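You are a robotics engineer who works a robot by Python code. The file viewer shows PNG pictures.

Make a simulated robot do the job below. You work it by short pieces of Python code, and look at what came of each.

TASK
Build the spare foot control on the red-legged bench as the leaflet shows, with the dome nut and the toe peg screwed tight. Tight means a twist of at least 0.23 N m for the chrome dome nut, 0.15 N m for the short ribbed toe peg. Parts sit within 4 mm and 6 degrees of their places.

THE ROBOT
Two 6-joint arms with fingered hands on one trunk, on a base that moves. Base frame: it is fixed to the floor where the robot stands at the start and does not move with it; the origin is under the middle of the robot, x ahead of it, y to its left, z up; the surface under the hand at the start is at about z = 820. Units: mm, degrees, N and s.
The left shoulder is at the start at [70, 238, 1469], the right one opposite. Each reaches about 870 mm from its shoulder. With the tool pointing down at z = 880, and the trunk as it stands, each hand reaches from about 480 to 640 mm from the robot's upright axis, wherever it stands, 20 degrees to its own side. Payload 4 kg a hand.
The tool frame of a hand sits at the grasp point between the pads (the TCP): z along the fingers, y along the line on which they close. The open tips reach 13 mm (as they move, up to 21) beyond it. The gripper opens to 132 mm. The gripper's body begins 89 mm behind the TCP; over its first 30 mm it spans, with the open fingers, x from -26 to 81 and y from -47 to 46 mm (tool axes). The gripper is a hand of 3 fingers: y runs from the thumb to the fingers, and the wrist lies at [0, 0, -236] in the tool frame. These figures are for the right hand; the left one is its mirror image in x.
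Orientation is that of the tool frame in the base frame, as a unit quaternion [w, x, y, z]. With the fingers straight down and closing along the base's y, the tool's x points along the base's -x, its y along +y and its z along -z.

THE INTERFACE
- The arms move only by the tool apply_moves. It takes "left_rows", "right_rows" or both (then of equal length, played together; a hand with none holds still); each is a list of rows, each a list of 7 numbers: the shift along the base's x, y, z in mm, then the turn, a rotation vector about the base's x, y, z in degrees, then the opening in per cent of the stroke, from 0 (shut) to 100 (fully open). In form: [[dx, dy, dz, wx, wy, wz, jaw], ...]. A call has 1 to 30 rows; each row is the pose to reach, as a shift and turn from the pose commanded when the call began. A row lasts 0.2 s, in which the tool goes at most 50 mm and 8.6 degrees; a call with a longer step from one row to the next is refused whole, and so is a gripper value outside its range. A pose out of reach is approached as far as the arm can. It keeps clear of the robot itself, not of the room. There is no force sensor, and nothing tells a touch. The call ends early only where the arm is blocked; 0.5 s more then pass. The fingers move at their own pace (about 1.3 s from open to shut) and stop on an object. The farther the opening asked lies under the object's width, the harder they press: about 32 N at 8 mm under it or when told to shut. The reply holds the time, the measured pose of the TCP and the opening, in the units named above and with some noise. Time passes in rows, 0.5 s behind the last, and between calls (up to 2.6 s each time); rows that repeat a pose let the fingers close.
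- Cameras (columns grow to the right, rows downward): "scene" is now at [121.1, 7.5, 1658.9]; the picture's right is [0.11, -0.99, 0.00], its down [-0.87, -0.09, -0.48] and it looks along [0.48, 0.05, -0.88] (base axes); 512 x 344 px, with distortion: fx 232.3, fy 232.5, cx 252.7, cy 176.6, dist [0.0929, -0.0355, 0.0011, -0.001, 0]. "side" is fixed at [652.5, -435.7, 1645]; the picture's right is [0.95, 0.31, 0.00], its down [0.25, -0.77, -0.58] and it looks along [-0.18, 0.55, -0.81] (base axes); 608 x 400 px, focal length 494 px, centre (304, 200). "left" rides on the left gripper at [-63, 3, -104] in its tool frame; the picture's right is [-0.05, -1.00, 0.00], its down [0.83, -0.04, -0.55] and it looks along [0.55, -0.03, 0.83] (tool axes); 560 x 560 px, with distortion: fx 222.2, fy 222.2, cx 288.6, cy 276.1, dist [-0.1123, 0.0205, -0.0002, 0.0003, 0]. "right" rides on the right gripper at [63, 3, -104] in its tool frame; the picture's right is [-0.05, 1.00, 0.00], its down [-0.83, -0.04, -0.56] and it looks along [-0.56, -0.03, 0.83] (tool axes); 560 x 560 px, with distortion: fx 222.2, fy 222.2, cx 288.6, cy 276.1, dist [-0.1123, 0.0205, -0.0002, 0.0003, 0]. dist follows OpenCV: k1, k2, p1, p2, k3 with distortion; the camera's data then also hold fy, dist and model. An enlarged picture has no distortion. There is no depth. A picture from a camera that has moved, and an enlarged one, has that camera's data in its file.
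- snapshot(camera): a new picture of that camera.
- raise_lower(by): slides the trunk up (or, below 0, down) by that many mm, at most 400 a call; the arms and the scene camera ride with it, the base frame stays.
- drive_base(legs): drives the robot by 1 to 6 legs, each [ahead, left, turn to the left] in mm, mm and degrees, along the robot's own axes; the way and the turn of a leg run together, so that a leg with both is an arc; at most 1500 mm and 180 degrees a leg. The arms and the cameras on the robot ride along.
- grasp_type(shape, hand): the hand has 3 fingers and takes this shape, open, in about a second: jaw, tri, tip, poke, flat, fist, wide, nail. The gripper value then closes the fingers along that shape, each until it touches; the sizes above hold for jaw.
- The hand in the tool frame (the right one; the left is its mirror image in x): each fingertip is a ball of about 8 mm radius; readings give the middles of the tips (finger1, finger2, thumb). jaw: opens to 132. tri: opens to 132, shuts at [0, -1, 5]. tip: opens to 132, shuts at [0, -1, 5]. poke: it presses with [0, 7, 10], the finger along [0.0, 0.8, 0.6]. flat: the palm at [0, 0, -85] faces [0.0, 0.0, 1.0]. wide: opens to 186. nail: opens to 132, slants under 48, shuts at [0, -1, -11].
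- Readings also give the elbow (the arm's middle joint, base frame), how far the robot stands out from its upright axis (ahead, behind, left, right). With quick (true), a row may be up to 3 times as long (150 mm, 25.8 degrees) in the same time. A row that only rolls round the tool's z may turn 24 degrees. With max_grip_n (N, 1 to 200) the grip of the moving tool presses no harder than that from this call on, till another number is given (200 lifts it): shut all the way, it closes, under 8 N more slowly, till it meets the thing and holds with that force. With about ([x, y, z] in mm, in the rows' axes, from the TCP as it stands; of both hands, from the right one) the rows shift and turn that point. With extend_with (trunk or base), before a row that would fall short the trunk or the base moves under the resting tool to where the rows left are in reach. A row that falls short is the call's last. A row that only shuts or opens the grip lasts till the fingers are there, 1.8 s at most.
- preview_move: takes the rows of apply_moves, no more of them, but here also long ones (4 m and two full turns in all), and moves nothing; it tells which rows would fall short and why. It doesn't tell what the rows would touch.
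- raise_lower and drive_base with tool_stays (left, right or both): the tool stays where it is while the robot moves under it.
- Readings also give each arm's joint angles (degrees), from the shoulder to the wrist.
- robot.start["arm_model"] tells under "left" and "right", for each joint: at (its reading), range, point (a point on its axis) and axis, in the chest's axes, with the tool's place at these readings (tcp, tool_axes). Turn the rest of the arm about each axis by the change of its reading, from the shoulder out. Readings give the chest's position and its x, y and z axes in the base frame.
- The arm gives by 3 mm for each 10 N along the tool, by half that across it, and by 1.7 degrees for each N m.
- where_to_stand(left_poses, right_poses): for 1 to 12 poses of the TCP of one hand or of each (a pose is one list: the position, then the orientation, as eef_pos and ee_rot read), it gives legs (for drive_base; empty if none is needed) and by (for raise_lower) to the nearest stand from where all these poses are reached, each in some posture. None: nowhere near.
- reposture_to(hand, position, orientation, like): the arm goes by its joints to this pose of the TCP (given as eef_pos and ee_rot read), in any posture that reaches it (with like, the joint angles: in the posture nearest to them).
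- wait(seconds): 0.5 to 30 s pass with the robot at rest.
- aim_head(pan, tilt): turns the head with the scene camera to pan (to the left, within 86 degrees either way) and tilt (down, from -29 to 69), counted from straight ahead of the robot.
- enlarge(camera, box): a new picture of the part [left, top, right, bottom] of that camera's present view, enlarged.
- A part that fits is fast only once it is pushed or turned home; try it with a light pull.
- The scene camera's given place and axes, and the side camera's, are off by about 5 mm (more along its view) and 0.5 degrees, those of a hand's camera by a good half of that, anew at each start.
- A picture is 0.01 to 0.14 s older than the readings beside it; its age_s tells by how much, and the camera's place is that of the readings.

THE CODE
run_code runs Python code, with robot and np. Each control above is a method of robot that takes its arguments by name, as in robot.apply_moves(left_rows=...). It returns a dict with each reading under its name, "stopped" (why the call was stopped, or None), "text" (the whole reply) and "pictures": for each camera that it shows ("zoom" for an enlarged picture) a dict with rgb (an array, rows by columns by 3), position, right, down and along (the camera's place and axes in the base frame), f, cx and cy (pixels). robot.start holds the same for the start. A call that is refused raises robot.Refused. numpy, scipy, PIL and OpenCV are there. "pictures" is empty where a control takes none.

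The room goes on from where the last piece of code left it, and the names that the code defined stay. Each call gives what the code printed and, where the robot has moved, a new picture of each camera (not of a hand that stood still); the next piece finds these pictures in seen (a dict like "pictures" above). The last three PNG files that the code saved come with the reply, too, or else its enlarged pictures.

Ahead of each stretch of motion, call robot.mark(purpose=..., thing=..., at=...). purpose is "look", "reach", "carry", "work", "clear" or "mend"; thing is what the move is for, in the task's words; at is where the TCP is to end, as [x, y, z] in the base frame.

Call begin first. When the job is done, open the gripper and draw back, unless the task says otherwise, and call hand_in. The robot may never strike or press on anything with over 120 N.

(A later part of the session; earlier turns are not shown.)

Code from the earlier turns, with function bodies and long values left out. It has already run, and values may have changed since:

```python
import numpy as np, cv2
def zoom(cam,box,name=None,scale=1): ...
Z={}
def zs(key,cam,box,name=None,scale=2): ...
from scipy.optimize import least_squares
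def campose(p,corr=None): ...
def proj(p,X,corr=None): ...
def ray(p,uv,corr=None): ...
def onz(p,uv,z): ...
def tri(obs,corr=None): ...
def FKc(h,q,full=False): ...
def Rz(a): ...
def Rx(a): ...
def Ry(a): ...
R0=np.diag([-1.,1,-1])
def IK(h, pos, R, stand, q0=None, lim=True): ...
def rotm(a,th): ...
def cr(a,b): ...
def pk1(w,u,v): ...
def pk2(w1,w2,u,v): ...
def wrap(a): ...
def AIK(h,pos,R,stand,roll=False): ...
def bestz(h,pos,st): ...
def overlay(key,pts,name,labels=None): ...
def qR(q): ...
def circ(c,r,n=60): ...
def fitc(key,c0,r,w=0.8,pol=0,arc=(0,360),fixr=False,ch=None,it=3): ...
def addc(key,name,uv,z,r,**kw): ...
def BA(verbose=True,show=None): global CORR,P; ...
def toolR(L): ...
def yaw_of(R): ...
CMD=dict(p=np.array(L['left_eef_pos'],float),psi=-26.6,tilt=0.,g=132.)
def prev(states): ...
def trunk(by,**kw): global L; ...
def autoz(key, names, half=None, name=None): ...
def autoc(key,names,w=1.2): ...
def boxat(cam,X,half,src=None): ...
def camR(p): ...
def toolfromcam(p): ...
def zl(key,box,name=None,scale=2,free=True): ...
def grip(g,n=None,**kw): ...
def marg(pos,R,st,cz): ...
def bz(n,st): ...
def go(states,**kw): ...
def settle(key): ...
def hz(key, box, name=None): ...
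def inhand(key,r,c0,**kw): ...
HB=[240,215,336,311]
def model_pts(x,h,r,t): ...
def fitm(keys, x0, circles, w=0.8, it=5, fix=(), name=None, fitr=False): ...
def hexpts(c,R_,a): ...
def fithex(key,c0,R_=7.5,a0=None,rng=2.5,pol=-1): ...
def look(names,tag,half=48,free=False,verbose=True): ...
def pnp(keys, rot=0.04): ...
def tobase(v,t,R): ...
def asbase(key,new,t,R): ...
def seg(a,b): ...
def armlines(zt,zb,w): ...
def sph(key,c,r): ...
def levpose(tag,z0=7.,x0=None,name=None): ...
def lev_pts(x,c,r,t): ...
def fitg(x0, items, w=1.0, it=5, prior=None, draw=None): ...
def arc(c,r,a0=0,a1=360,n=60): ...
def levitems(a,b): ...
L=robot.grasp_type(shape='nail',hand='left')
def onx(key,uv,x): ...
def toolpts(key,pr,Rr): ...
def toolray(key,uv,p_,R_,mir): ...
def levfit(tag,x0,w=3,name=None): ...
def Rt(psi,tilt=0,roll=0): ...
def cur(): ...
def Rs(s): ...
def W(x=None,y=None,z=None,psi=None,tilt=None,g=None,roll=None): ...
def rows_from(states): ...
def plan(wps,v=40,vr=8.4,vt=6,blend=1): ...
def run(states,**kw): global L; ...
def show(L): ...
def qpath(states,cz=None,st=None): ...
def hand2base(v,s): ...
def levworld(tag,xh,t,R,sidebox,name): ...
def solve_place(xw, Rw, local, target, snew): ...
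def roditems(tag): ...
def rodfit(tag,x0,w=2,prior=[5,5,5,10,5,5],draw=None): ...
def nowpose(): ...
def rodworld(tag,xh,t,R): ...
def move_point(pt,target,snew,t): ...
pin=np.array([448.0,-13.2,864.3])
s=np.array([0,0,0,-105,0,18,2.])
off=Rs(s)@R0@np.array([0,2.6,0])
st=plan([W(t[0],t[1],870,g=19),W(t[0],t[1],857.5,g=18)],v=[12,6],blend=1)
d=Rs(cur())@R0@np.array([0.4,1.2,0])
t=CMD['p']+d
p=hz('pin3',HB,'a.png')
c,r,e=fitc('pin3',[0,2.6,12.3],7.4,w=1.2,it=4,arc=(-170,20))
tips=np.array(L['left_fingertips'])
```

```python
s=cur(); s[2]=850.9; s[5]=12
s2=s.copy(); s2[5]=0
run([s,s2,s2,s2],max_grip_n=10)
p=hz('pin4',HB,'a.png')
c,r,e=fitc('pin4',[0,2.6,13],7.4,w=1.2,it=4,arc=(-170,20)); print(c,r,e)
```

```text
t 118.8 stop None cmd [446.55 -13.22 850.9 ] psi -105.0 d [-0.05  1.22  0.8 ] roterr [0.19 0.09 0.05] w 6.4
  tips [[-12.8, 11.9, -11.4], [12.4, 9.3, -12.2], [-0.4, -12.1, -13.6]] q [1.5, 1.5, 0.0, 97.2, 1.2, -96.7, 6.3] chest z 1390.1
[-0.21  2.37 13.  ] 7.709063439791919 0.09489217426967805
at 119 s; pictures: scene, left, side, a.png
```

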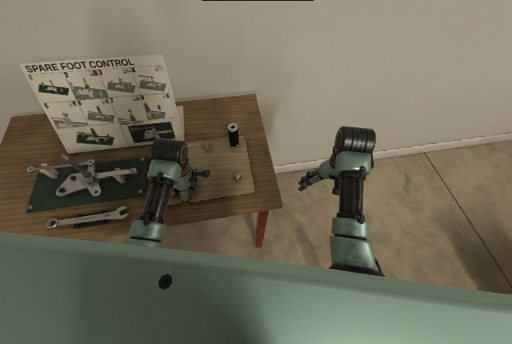

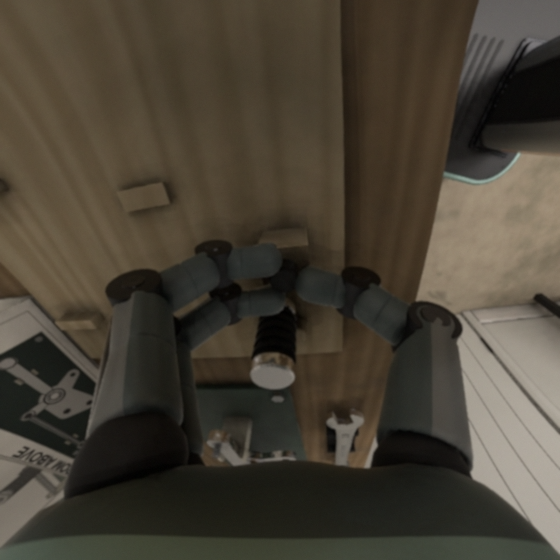

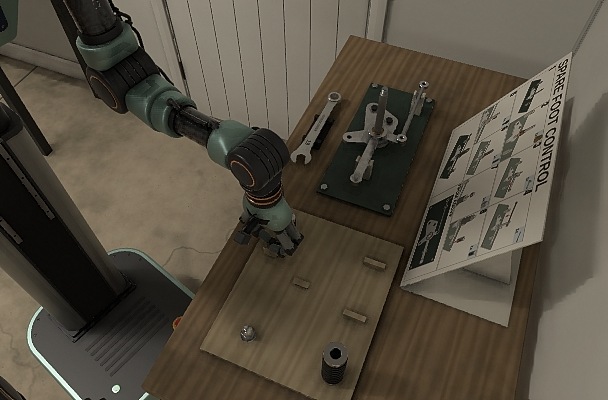

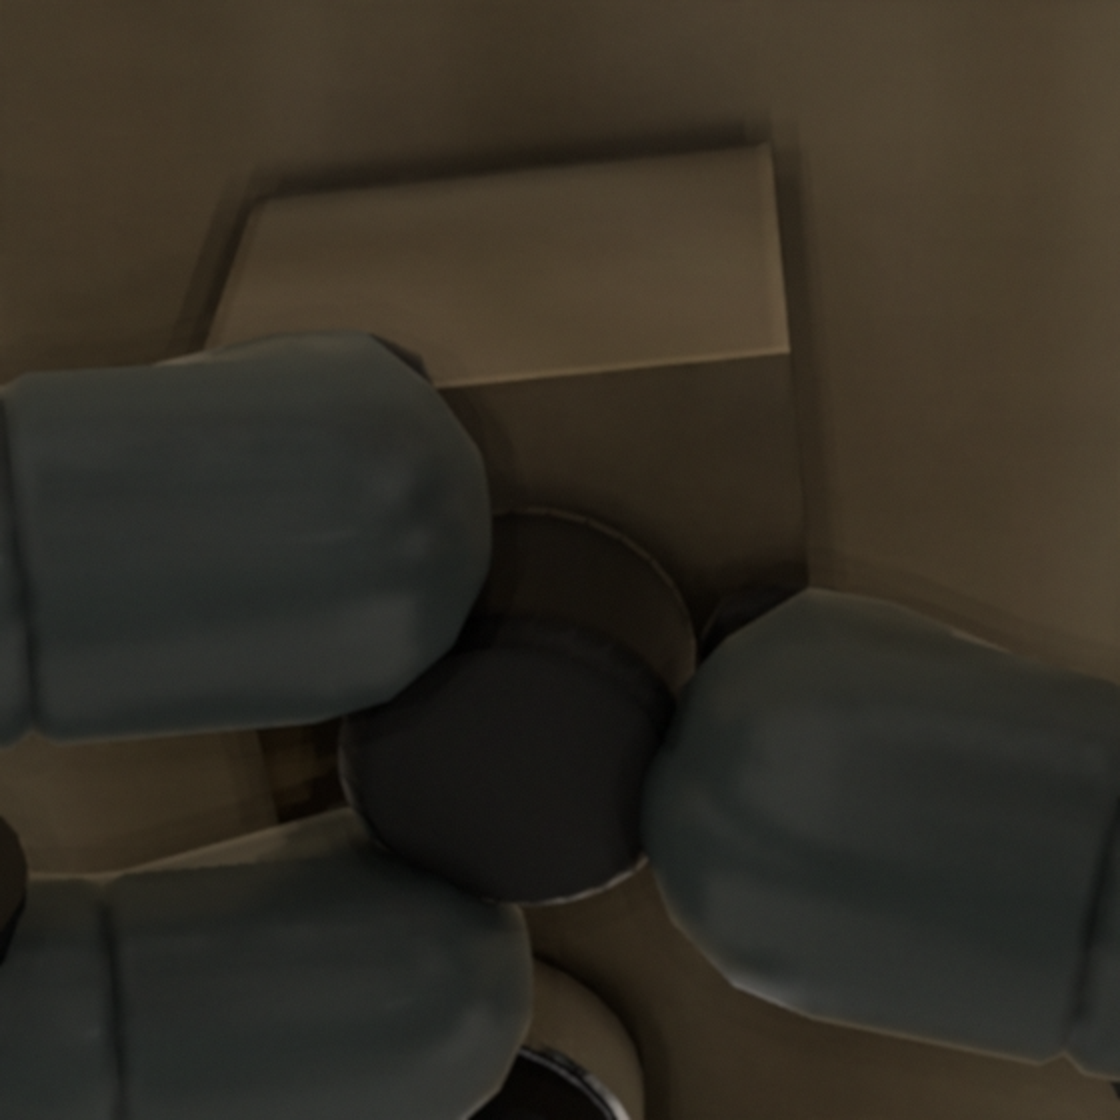

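```python
robot.mark(purpose='carry',thing='pin',at=[622,296,880])
s=cur(); sts=[s.copy()]
for z in (853,856,860): 
    s=s.copy(); s[2]=z; sts.append(s)
run(sts)
p=hz('pin5',HB,'a.png')
c,r,e=fitc('pin5',[0,2.4,13],7.4,w=1.2,it=4,arc=(-170,20)); print(c,r,e)
```

```text
t 120.1 stop None cmd [446.55 -13.22 860.  ] psi -105.0 d [0.35 0.42 1.1 ] roterr [0.19 0.09 0.05] w 4.4
  tips [[-12.2, 10.7, -10.2], [12.6, 7.3, -11.1], [-0.2, -11.2, -12.1]] q [1.7, 1.5, 0.0, 98.8, 1.2, -98.4, 6.3] chest z 1390.1
[ 0.3  2.9 13. ] 7.832192742055769 0.10667656489012943
at 120 s; pictures: scene, left, side, a.png
```

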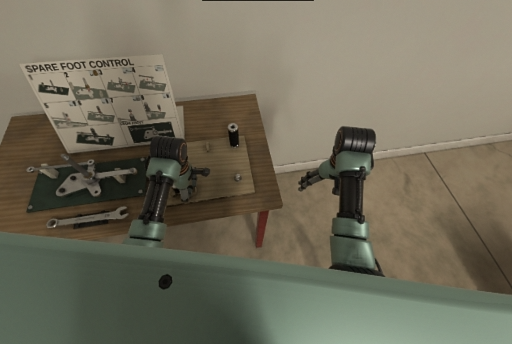

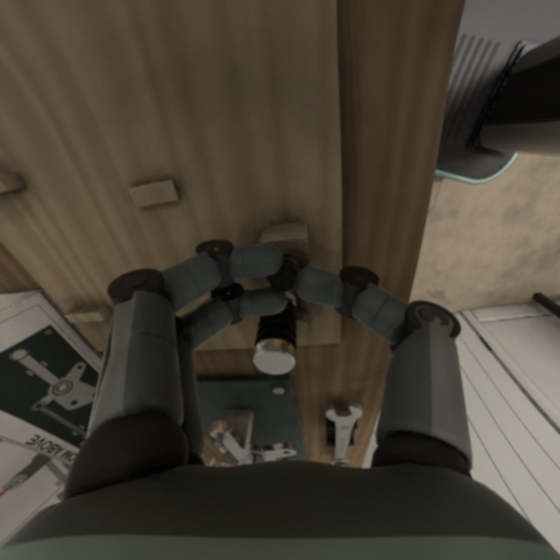

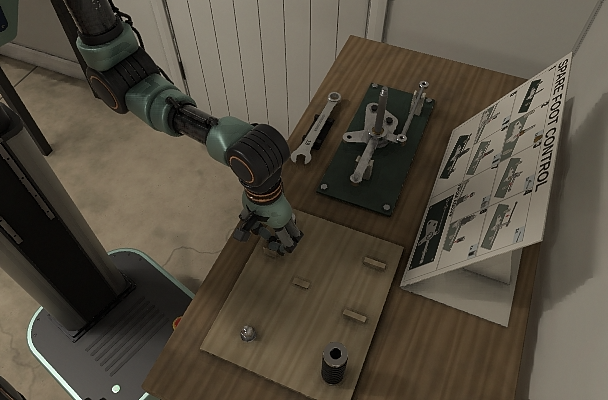

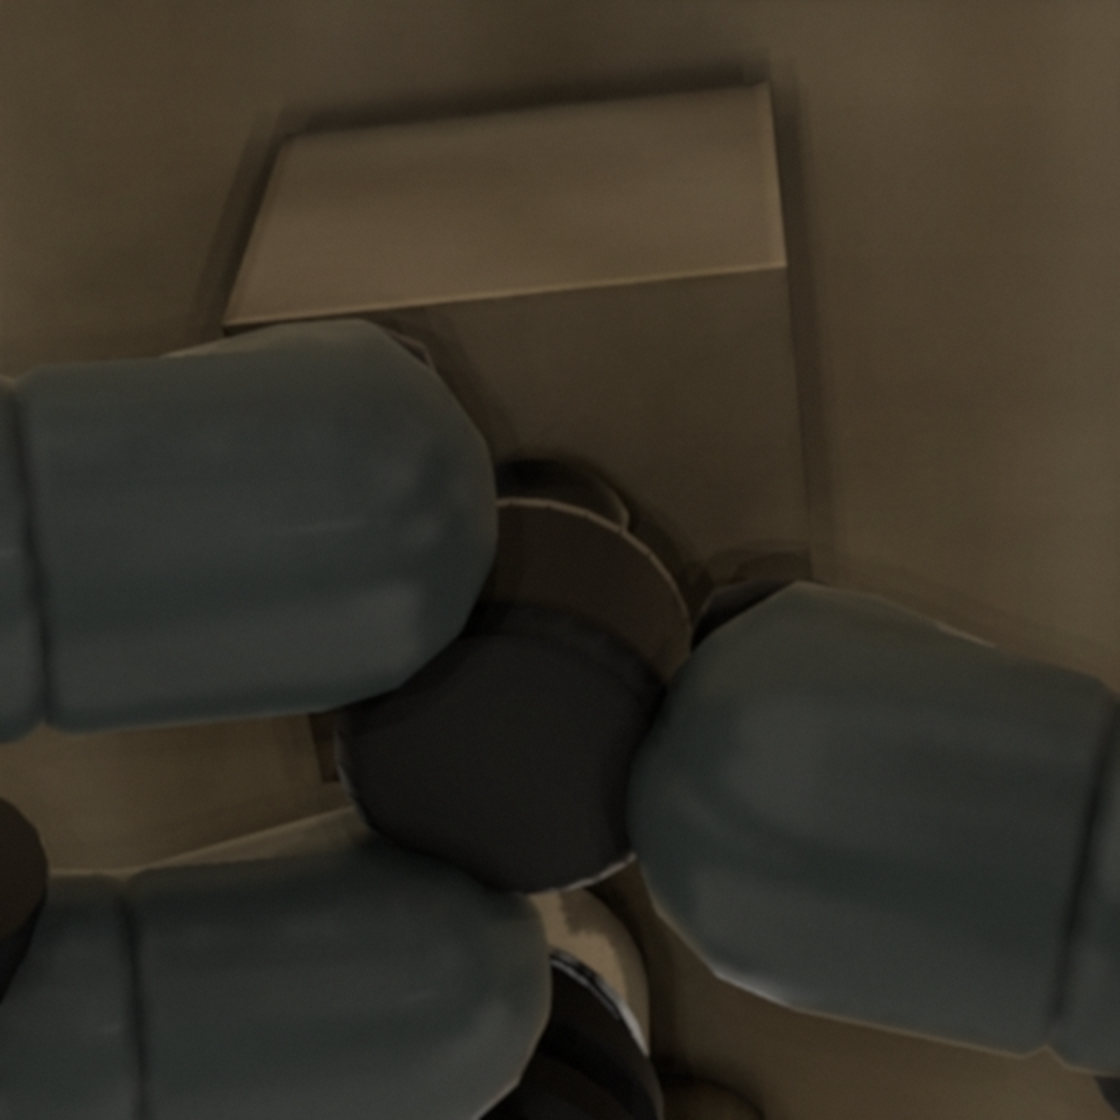

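```python
go(plan([W(z=880),W(z=898)],v=[7,12],blend=0.5))
p=hz('pin6',HB,'a.png')
c,r,e=fitc('pin6',[0,2.8,13],7.4,w=1.2,it=4,arc=(-170,20)); print(c,r,e)
zs('pinS2','side',boxat('side',CMD['p']+[0,0,-5],50),'b.png')
zs('pinC2','scene',boxat('scene',CMD['p']+[0,0,-5],42),'c.png')
```

```text
t 121.6 stop None cmd [446.55 -13.22 898.  ] psi -105.0 d [-1.05  1.42  0.8 ] roterr [0.19 0.09 0.05] w 3.3
  tips [[-12.2, 10.7, -10.2], [12.6, 7.3, -11.1], [0.4, -12.0, -12.0]] q [2.5, 1.7, 0.0, 104.8, 1.4, -105.2, 6.5] chest z 1390.1
[ 0.35  2.64 13.  ] 7.9413282733983115 0.12866472112756
at 122 s; pictures: scene, left, side, a.png, b.png, c.png
```

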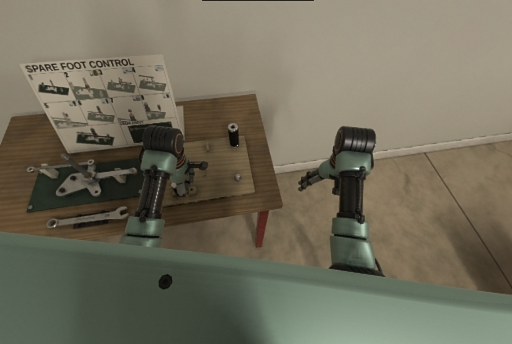

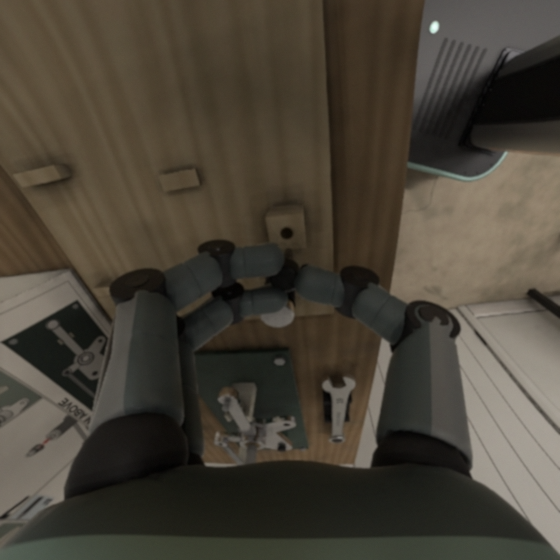

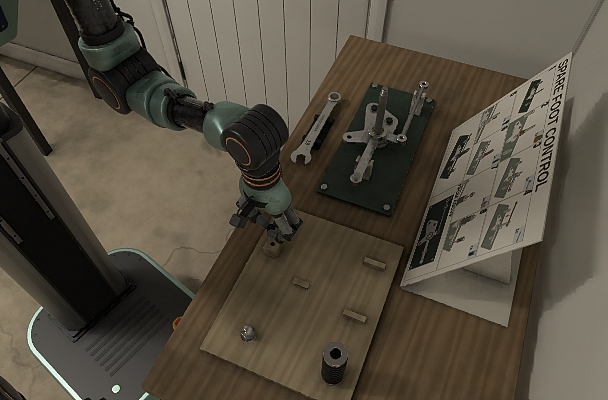

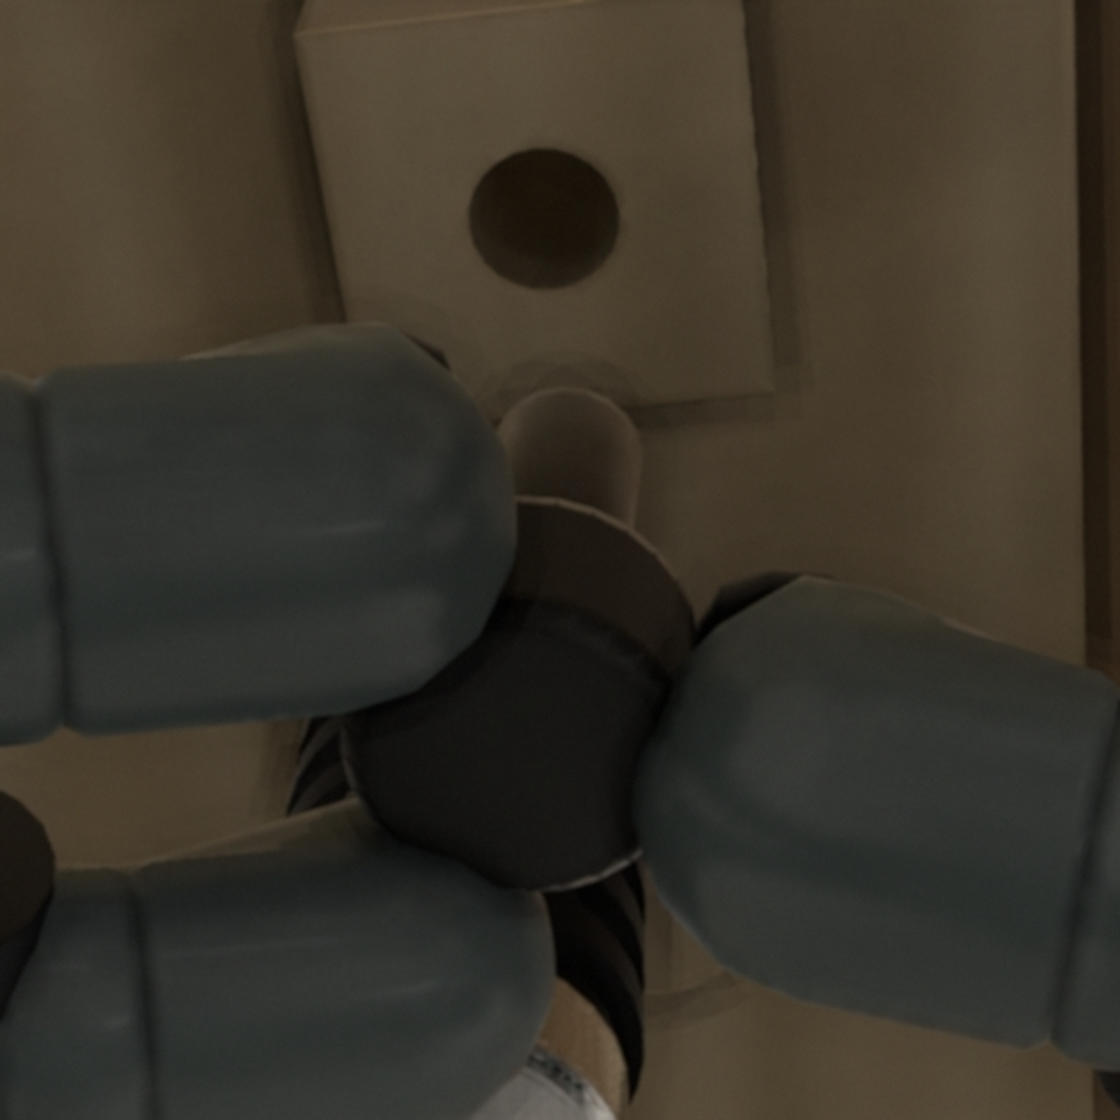

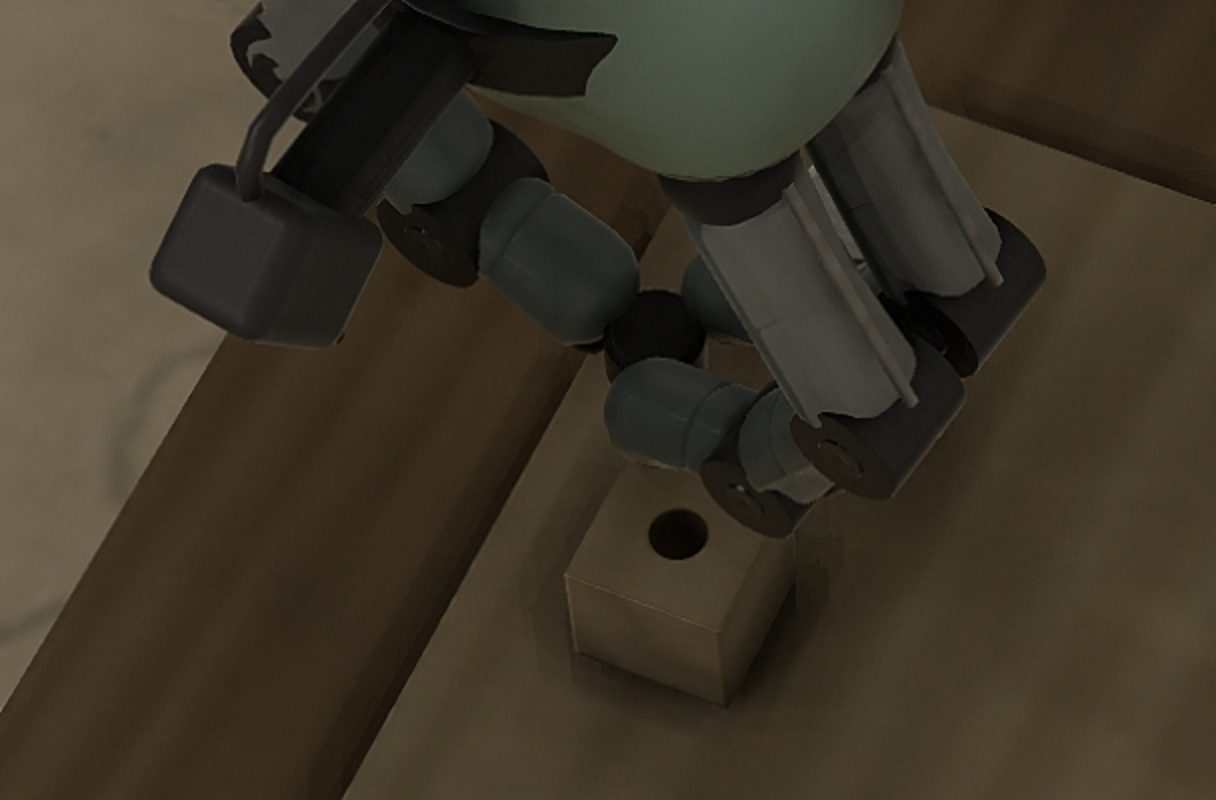

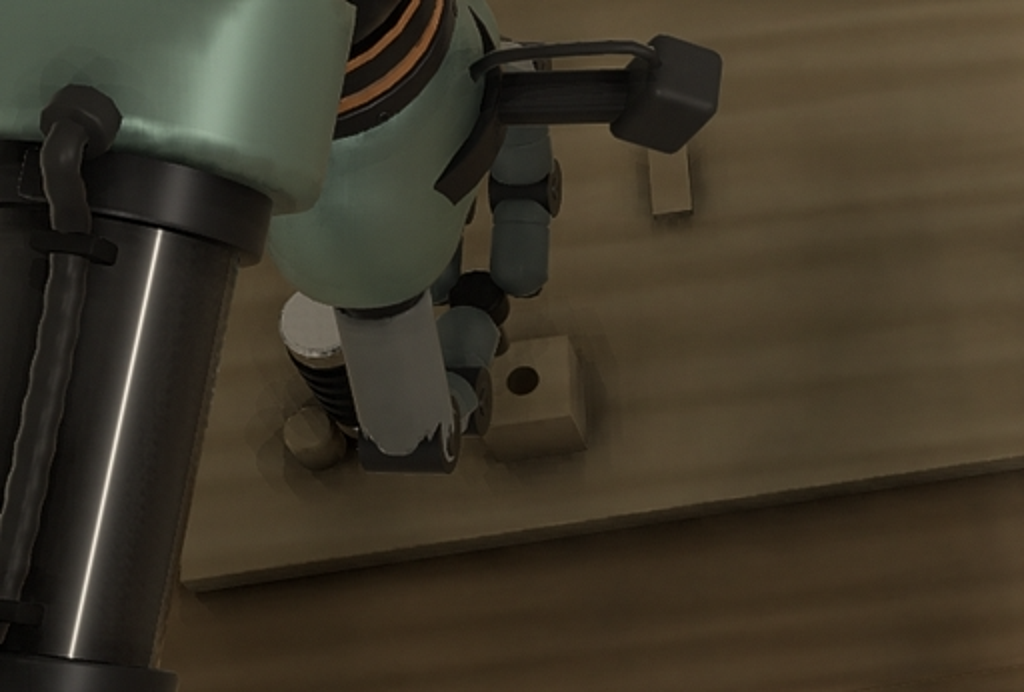

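```python
def pinfit(key,x0,name=None,hb=8.3,extra=[]):
    cs=[(0,7.5,-175,-100,0),(0,7.5,80,115,0),(0,7.5,-50,5,0),(-hb,7.5,-75,0,0)]+extra
    return fitm(key,x0,cs,w=0.6,it=5,name=name)
for k in ('pin3','pin4','pin5','pin6'):
    print(k,pinfit(k,[0.2,2.6,13,0,0],name='a.png' if k=='pin6' else None))
p=hz('pin7',[262,232,312,282],'b.png')
```

```text
pin3 (array([ 0.43,  2.42, 12.95, -1.8 , -5.41]), 0.0476416341012775)
pin4 (array([ 0.13,  2.23, 13.16, -5.23,  2.23]), 0.06650865614423927)
pin5 (array([ 1.01,  2.39, 13.78, -4.92,  0.65]), 0.029409914548691147)
pin6 (array([ 0.71,  2.07, 13.34, -4.15,  2.59]), 0.03580913823811925)
at 122 s; pictures: a.png, b.png
```

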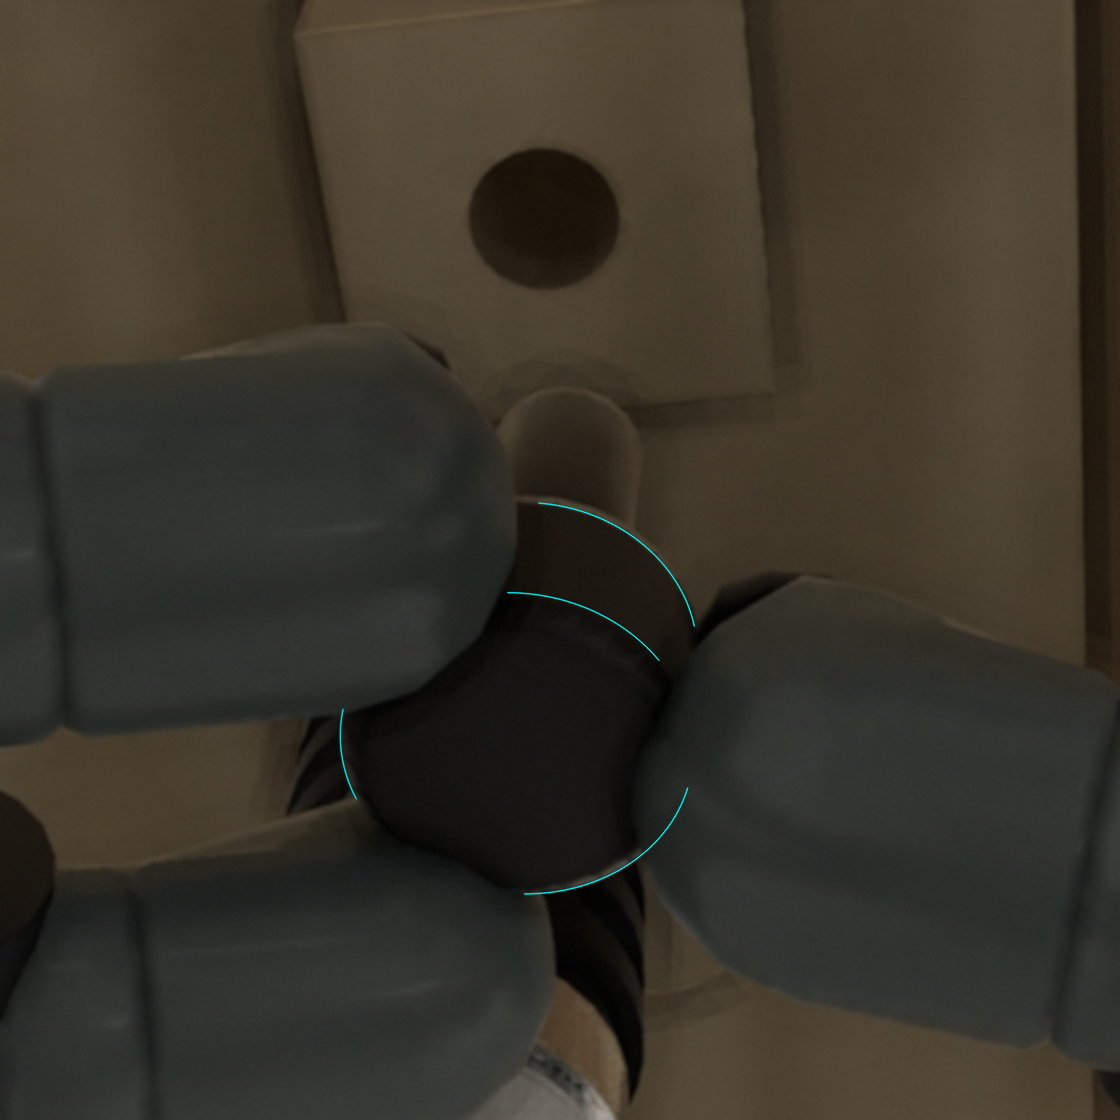

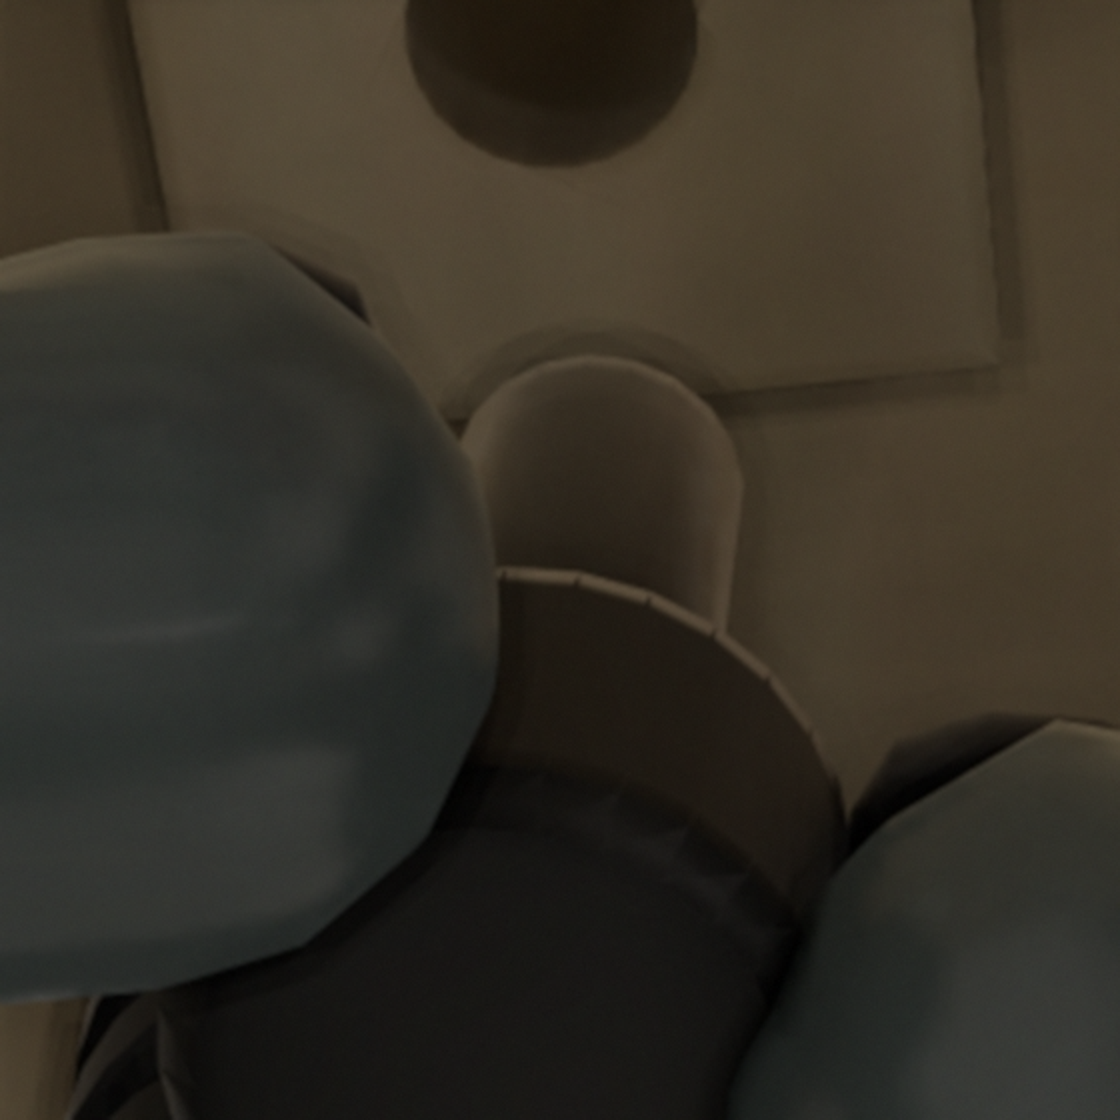

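```python
p=Z['pin7']
for zz in(-10,-12,-14,-16,-18):
    c0=onz(p,(597,490),zz); print(fitc('pin7',c0,3.9,w=0.4,arc=(-90,60)))
print(fitc('pin7',onz(p,(552,35),-43),4.3,w=0.5,arc=(100,260)))
c,r,e=fitc('pin7',onz(p,(597,490),-14),3.9,w=0.4,arc=(-90,60))
tip=c
t=np.array(L['left_eef_pos']); s=cur()
pts=[hand2base(v,s) for v in ([0.5,2.2,14],tip,onz(p,(597,490),-18),onz(p,(597,490),-10))]
overlay('pinC2',pts,'a.png'); overlay('pinS2',pts,'b.png')
print(pts)
```

```text
(array([  2.34,  -0.1 , -10.  ]), np.float64(3.7697291612227275), 0.018542400117567838)
(array([  1.27,  -0.16, -12.  ]), np.float64(3.837333366247739), 0.019098333053818375)
(array([  0.21,  -0.22, -14.  ]), np.float64(3.90151887021973), 0.01717212191418306)
(array([ -0.86,  -0.28, -16.  ]), np.float64(3.9700090824125267), 0.018838425414268185)
(array([ -1.92,  -0.34, -18.  ]), np.float64(4.036776635192443), 0.018087564118615874)
(array([  0.82,   0.96, -43.  ]), np.float64(4.581289399486922), 0.016840139704500445)
[array([448.07, -14.15, 912.07]), array([446.75, -13.5 , 884.  ]), array([447.24, -11.4 , 880.  ]), array([446.11, -15.51, 888.  ])]
at 122 s; pictures: a.png, b.png
```

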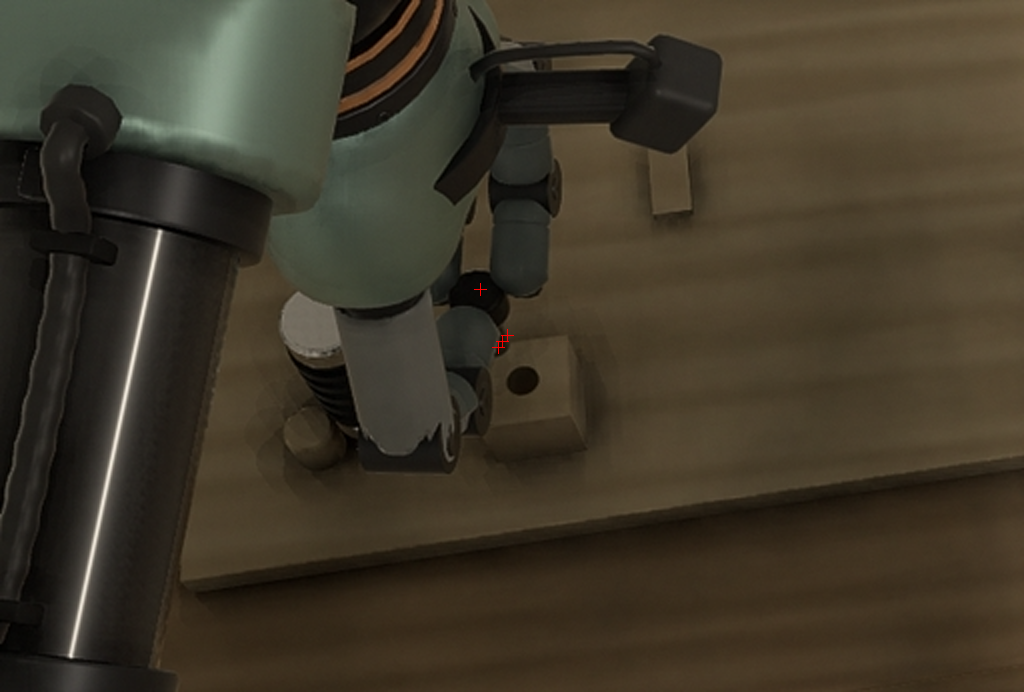

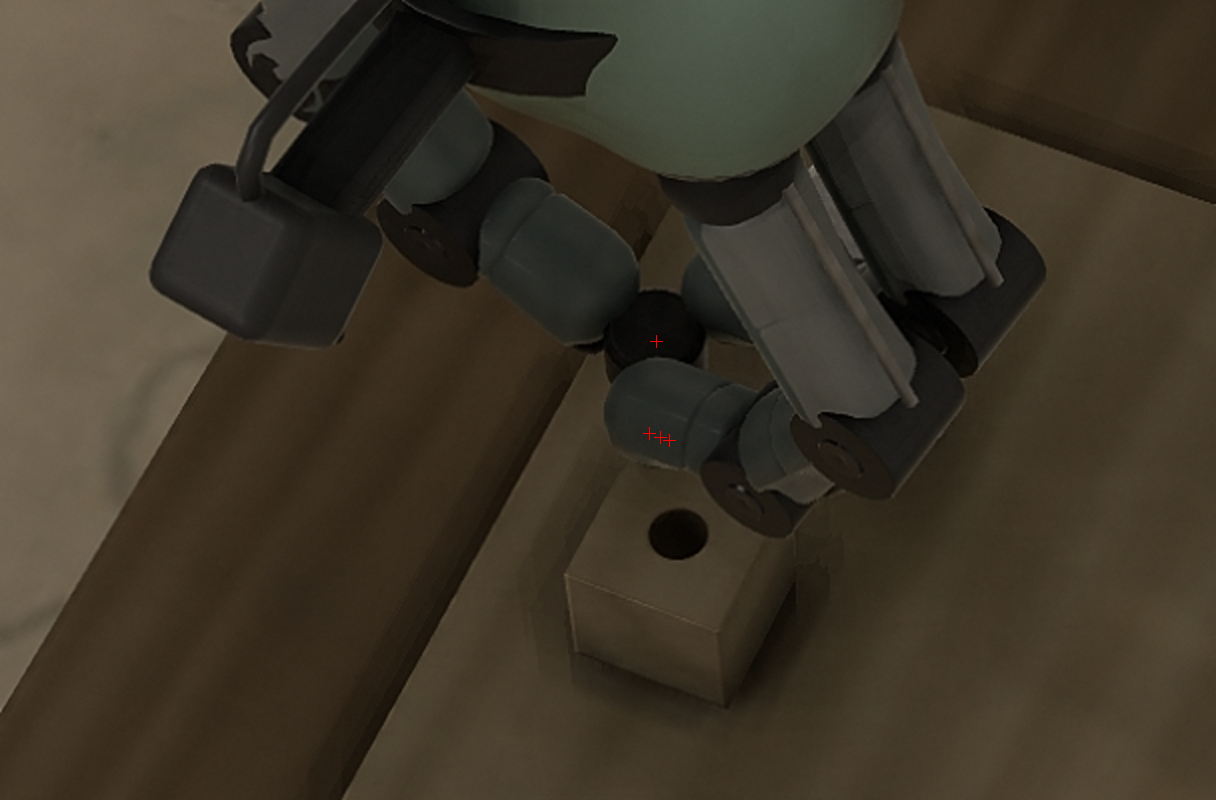

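```python
def upright(axis,psi):
    a=np.array(axis,float); a/=np.linalg.norm(a)
    so=least_squares(lambda x:(Rt(psi,x[0],x[1])@R0@a)[:2],[0,0]); return so.x
PTOP=np.array([0.6,2.2,13.3]); PTIP=np.array([-0.5,-0.26,-15.3])
tl,rl=upright(PTOP-PTIP,-5); print(tl,rl)
P['eye']=np.array([621.9,295.5,883.0])
s=np.array([0,0,0,-5,tl,0,rl]); t=P['eye']+[0,0,14]-hand2base(PTIP,s); print(t)
st=plan([W(452,-8,925,-102),W(632,170,940,-30,tl,None,rl),W(t[0]+1,t[1]-8,t[2]+12,-5),W(*t)],v=[20,35,35,7],blend=1.5)
print(np.round(np.c_[st,qpath(st)],0))
```

```text
-2.1945031747021466 4.916138342600174
[621.72 294.46 912.27]
[[ 448.  -12.  905. -104.    0.    0.    2.    3.    2.    0.  104.    2. -106.    8.    9.]
 [ 454.   -6.  920. -102.   -0.    0.    2.    4.    4.    0.  106.    4. -108.   11.    7.]
 [ 470.    9.  926.  -95.   -0.    0.    2.    6.    8.    0.  105.    8. -109.   18.    6.]
 [ 490.   30.  928.  -87.   -0.    0.    3.    8.   13.    0.  102.   13. -107.   27.    8.]
 [ 511.   51.  930.  -78.   -1.    0.    3.   10.   17.    0.   99.   17. -105.   35.   10.]
 [ 532.   71.  932.  -70.   -1.    0.    3.   12.   21.    0.   95.   20. -104.   43.   11.]
 [ 553.   92.  933.  -62.   -1.    0.    4.   14.   24.    0.   91.   22. -102.   49.   13.]
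 [ 574.  112.  935.  -53.   -1.    0.    4.   17.   26.    0.   86.   23. -100.   56.   15.]
 [ 595.  133.  937.  -45.   -2.    0.    4.   20.   28.    0.   81.   24.  -98.   61.   17.]
 [ 616.  154.  939.  -37.   -2.    0.    5.   23.   29.    0.   75.   23.  -96.   67.   19.]
 [ 629.  179.  938.  -29.   -2.    0.    5.   26.   31.    0.   69.   24.  -94.   72.   21.]
 [ 629.  212.  934.  -21.   -2.    0.    5.   25.   34.    0.   67.   26.  -92.   77.   23.]
 [ 626.  246.  930.  -14.   -2.    0.    5.   24.   38.    0.   64.   29.  -90.   82.   25.]
 [ 623.  277.  925.   -7.   -2.    0.    5.   24.   40.    0.   61.   31.  -88.   86.   27.]
 [ 622.  290.  919.   -5.   -2.    0.    5.   24.   41.    0.   58.   32.  -87.   86.   28.]
 [ 622.  293.  914.   -5.   -2.    0.    5.   24.   41.    0.   57.   32.  -86.   86.   29.]
 [ 622.  294.  912.   -5.   -2.    0.    5.   24.   41.    0.   57.   32.  -85.   85.   30.]]
at 122 s; pictures: none, as the robot has not moved
```

```python
go(st)
hz('pin8',HB,'a.png'); hz('pin9',[262,232,312,282])
zs('pinS3','side',boxat('side',P['eye']+[0,0,15],50),'b.png')
zs('pinC3','scene',boxat('scene',P['eye']+[0,0,15],42),'c.png')
```

```text
t 125.8 stop None cmd [621.72 294.46 912.27] psi -5.0 d [-0.62  0.64  0.03] roterr [ 0.13  0.23 -0.25] w 3.3
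  tips [[-12.2, 10.7, -10.2], [12.6, 7.3, -11.1], [0.4, -12.0, -12.0]] q [23.3, 41.3, 0.0, 58.7, 32.5, -86.5, 86.2] chest z 1390.0
at 126 s; pictures: scene, left, side, a.png, b.png, c.png
```

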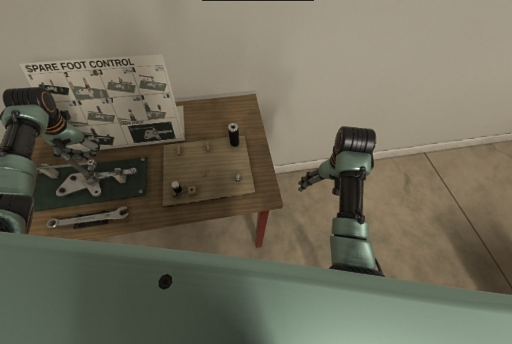

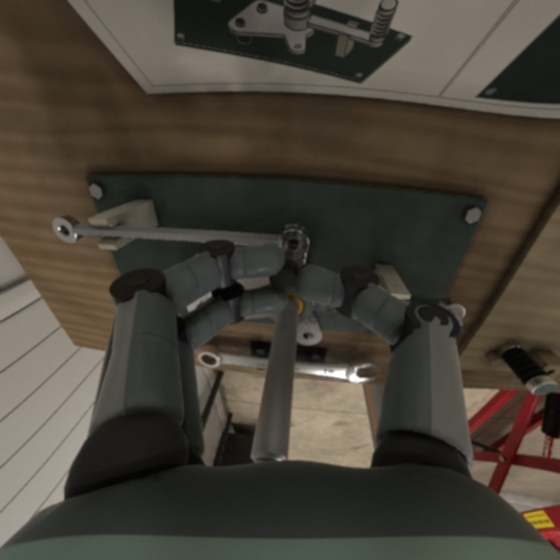

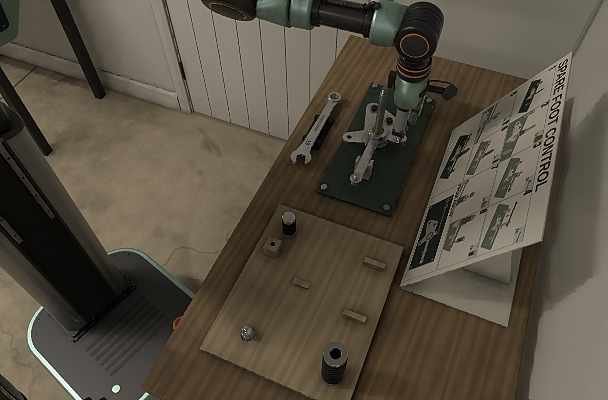

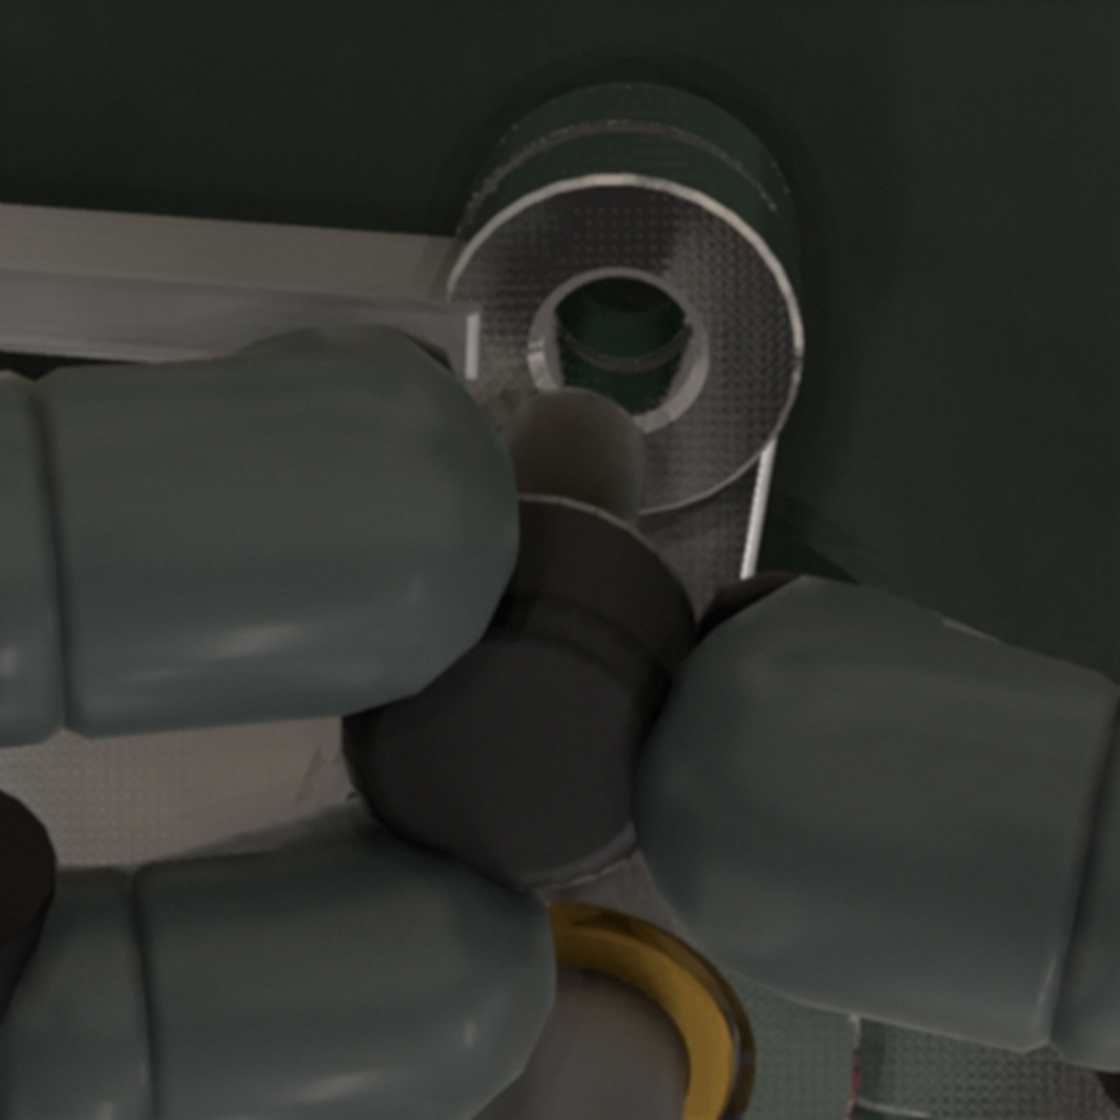

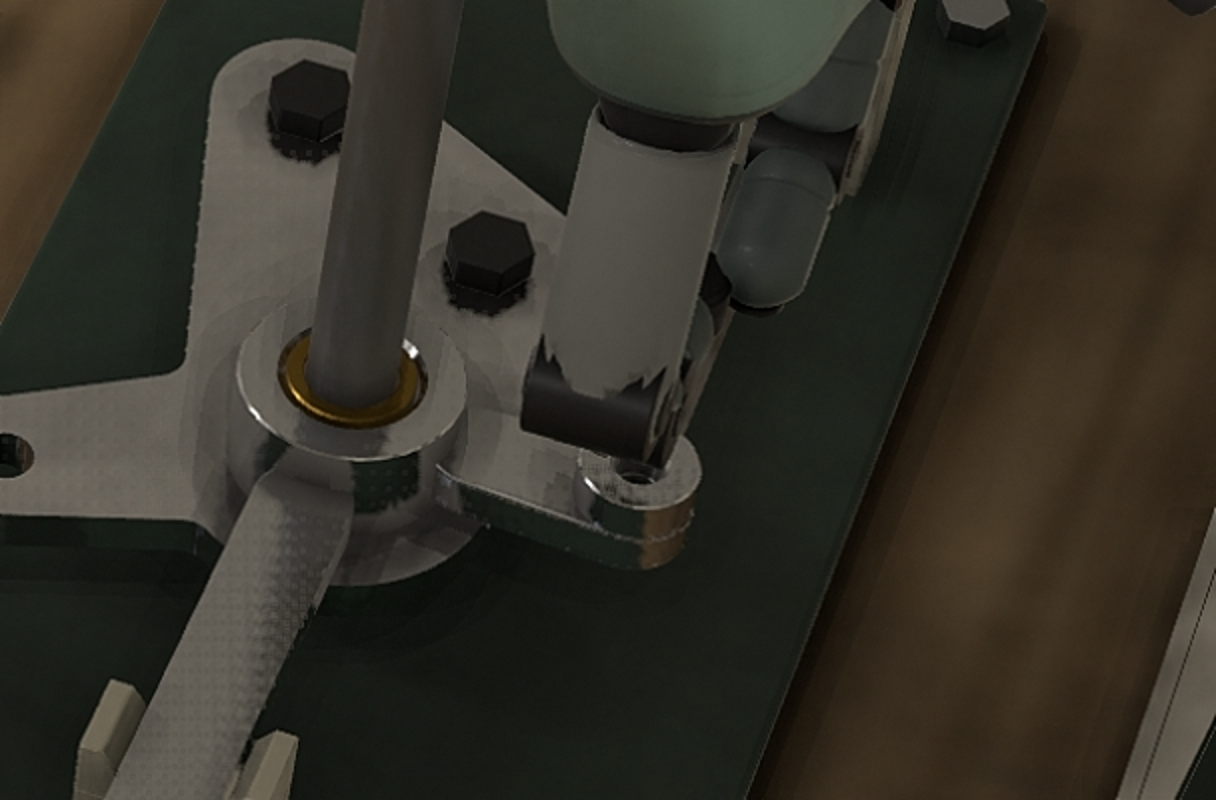

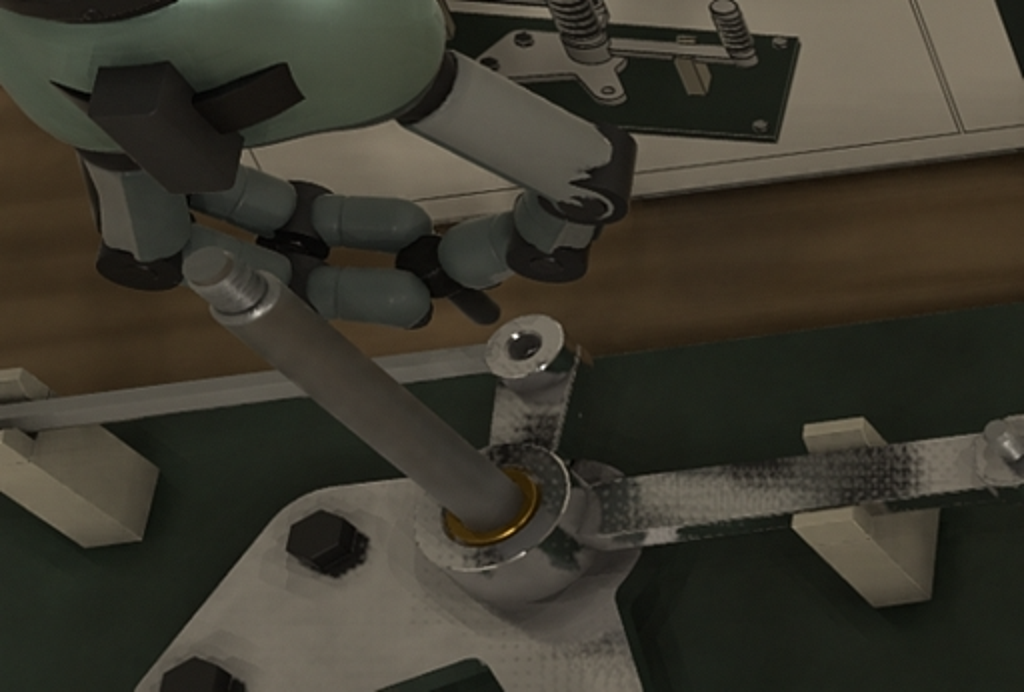

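```python
s=cur(); R=nowpose(); t=CMD['p'].copy()
asbase('pin8','pin8B',t,R); asbase('pin9','pin9B',t,R)
p=Z['pin8B']
for zz in(882,883,884):
    c0=onz(p,(620,350),zz)
    print(fitc('pin8B',c0,5.25,w=0.5,arc=(-150,100)),fitc('pin8B',c0,10.5,w=0.5,arc=(-160,60)))
print('earlier outer r',fitc('rel1',[621.48,296.09,883.3],10.5,w=0.8))
p9=Z['pin9']; c,r,e=fitc('pin9',PTIP,3.95,w=0.5,arc=(-90,50)); print('tip hand',c,r,e)
for zz in(-13,-14,-15.3,-17):
    c,r,e=fitc('pin9',onz(p9,proj(p9,PTIP),zz),3.95,w=0.5,arc=(-90,50)); print(zz,c,r,t+R@R0@c)
pc=zs('pinC4','scene',boxat('scene',P['eye']+[0,0,12],20),'a.png')
overlay('pinC4',[circ(P['eye'],10.5),circ(P['eye'],5.2),circ(t+R@R0@PTIP,3.95),circ(t+R@R0@PTOP,7.5)],'b.png')
```

```text
(array([621.15, 293.83, 882.  ]), np.float64(5.2015693466772985), 0.012542360479151866) (array([621.31, 293.8 , 882.  ]), np.float64(10.47951758299772), 0.017064350335581353)
(array([621.58, 293.76, 883.  ]), np.float64(5.1626982336895475), 0.011836748003065618) (array([621.74, 293.72, 883.  ]), np.float64(10.402722691056823), 0.017103654571791825)
(array([622.02, 293.68, 884.  ]), np.float64(5.123756504172544), 0.012244959837240159) (array([622.18, 293.64, 884.  ]), np.float64(10.32438732046276), 0.01715816312274833)
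earlier outer r (array([621.51, 296.21, 883.3 ]), np.float64(10.469265921242922), 0.023298436469820653)
tip hand [ -0.96  -0.03 -15.3 ] 4.519055174396758 0.0499417508667045
-13 [  0.27   0.05 -13.  ] 4.440083272362834 [622.57 295.59 899.35]
-14 [ -0.25   0.   -14.  ] 4.455964794212519 [622.09 295.68 898.33]
-15.3 [ -0.96  -0.03 -15.3 ] 4.51905514317526 [621.44 295.82 897.01]
-17 [ -1.87  -0.07 -17.  ] 4.589478580509268 [620.6  296.01 895.28]
at 126 s; pictures: a.png, b.png
```

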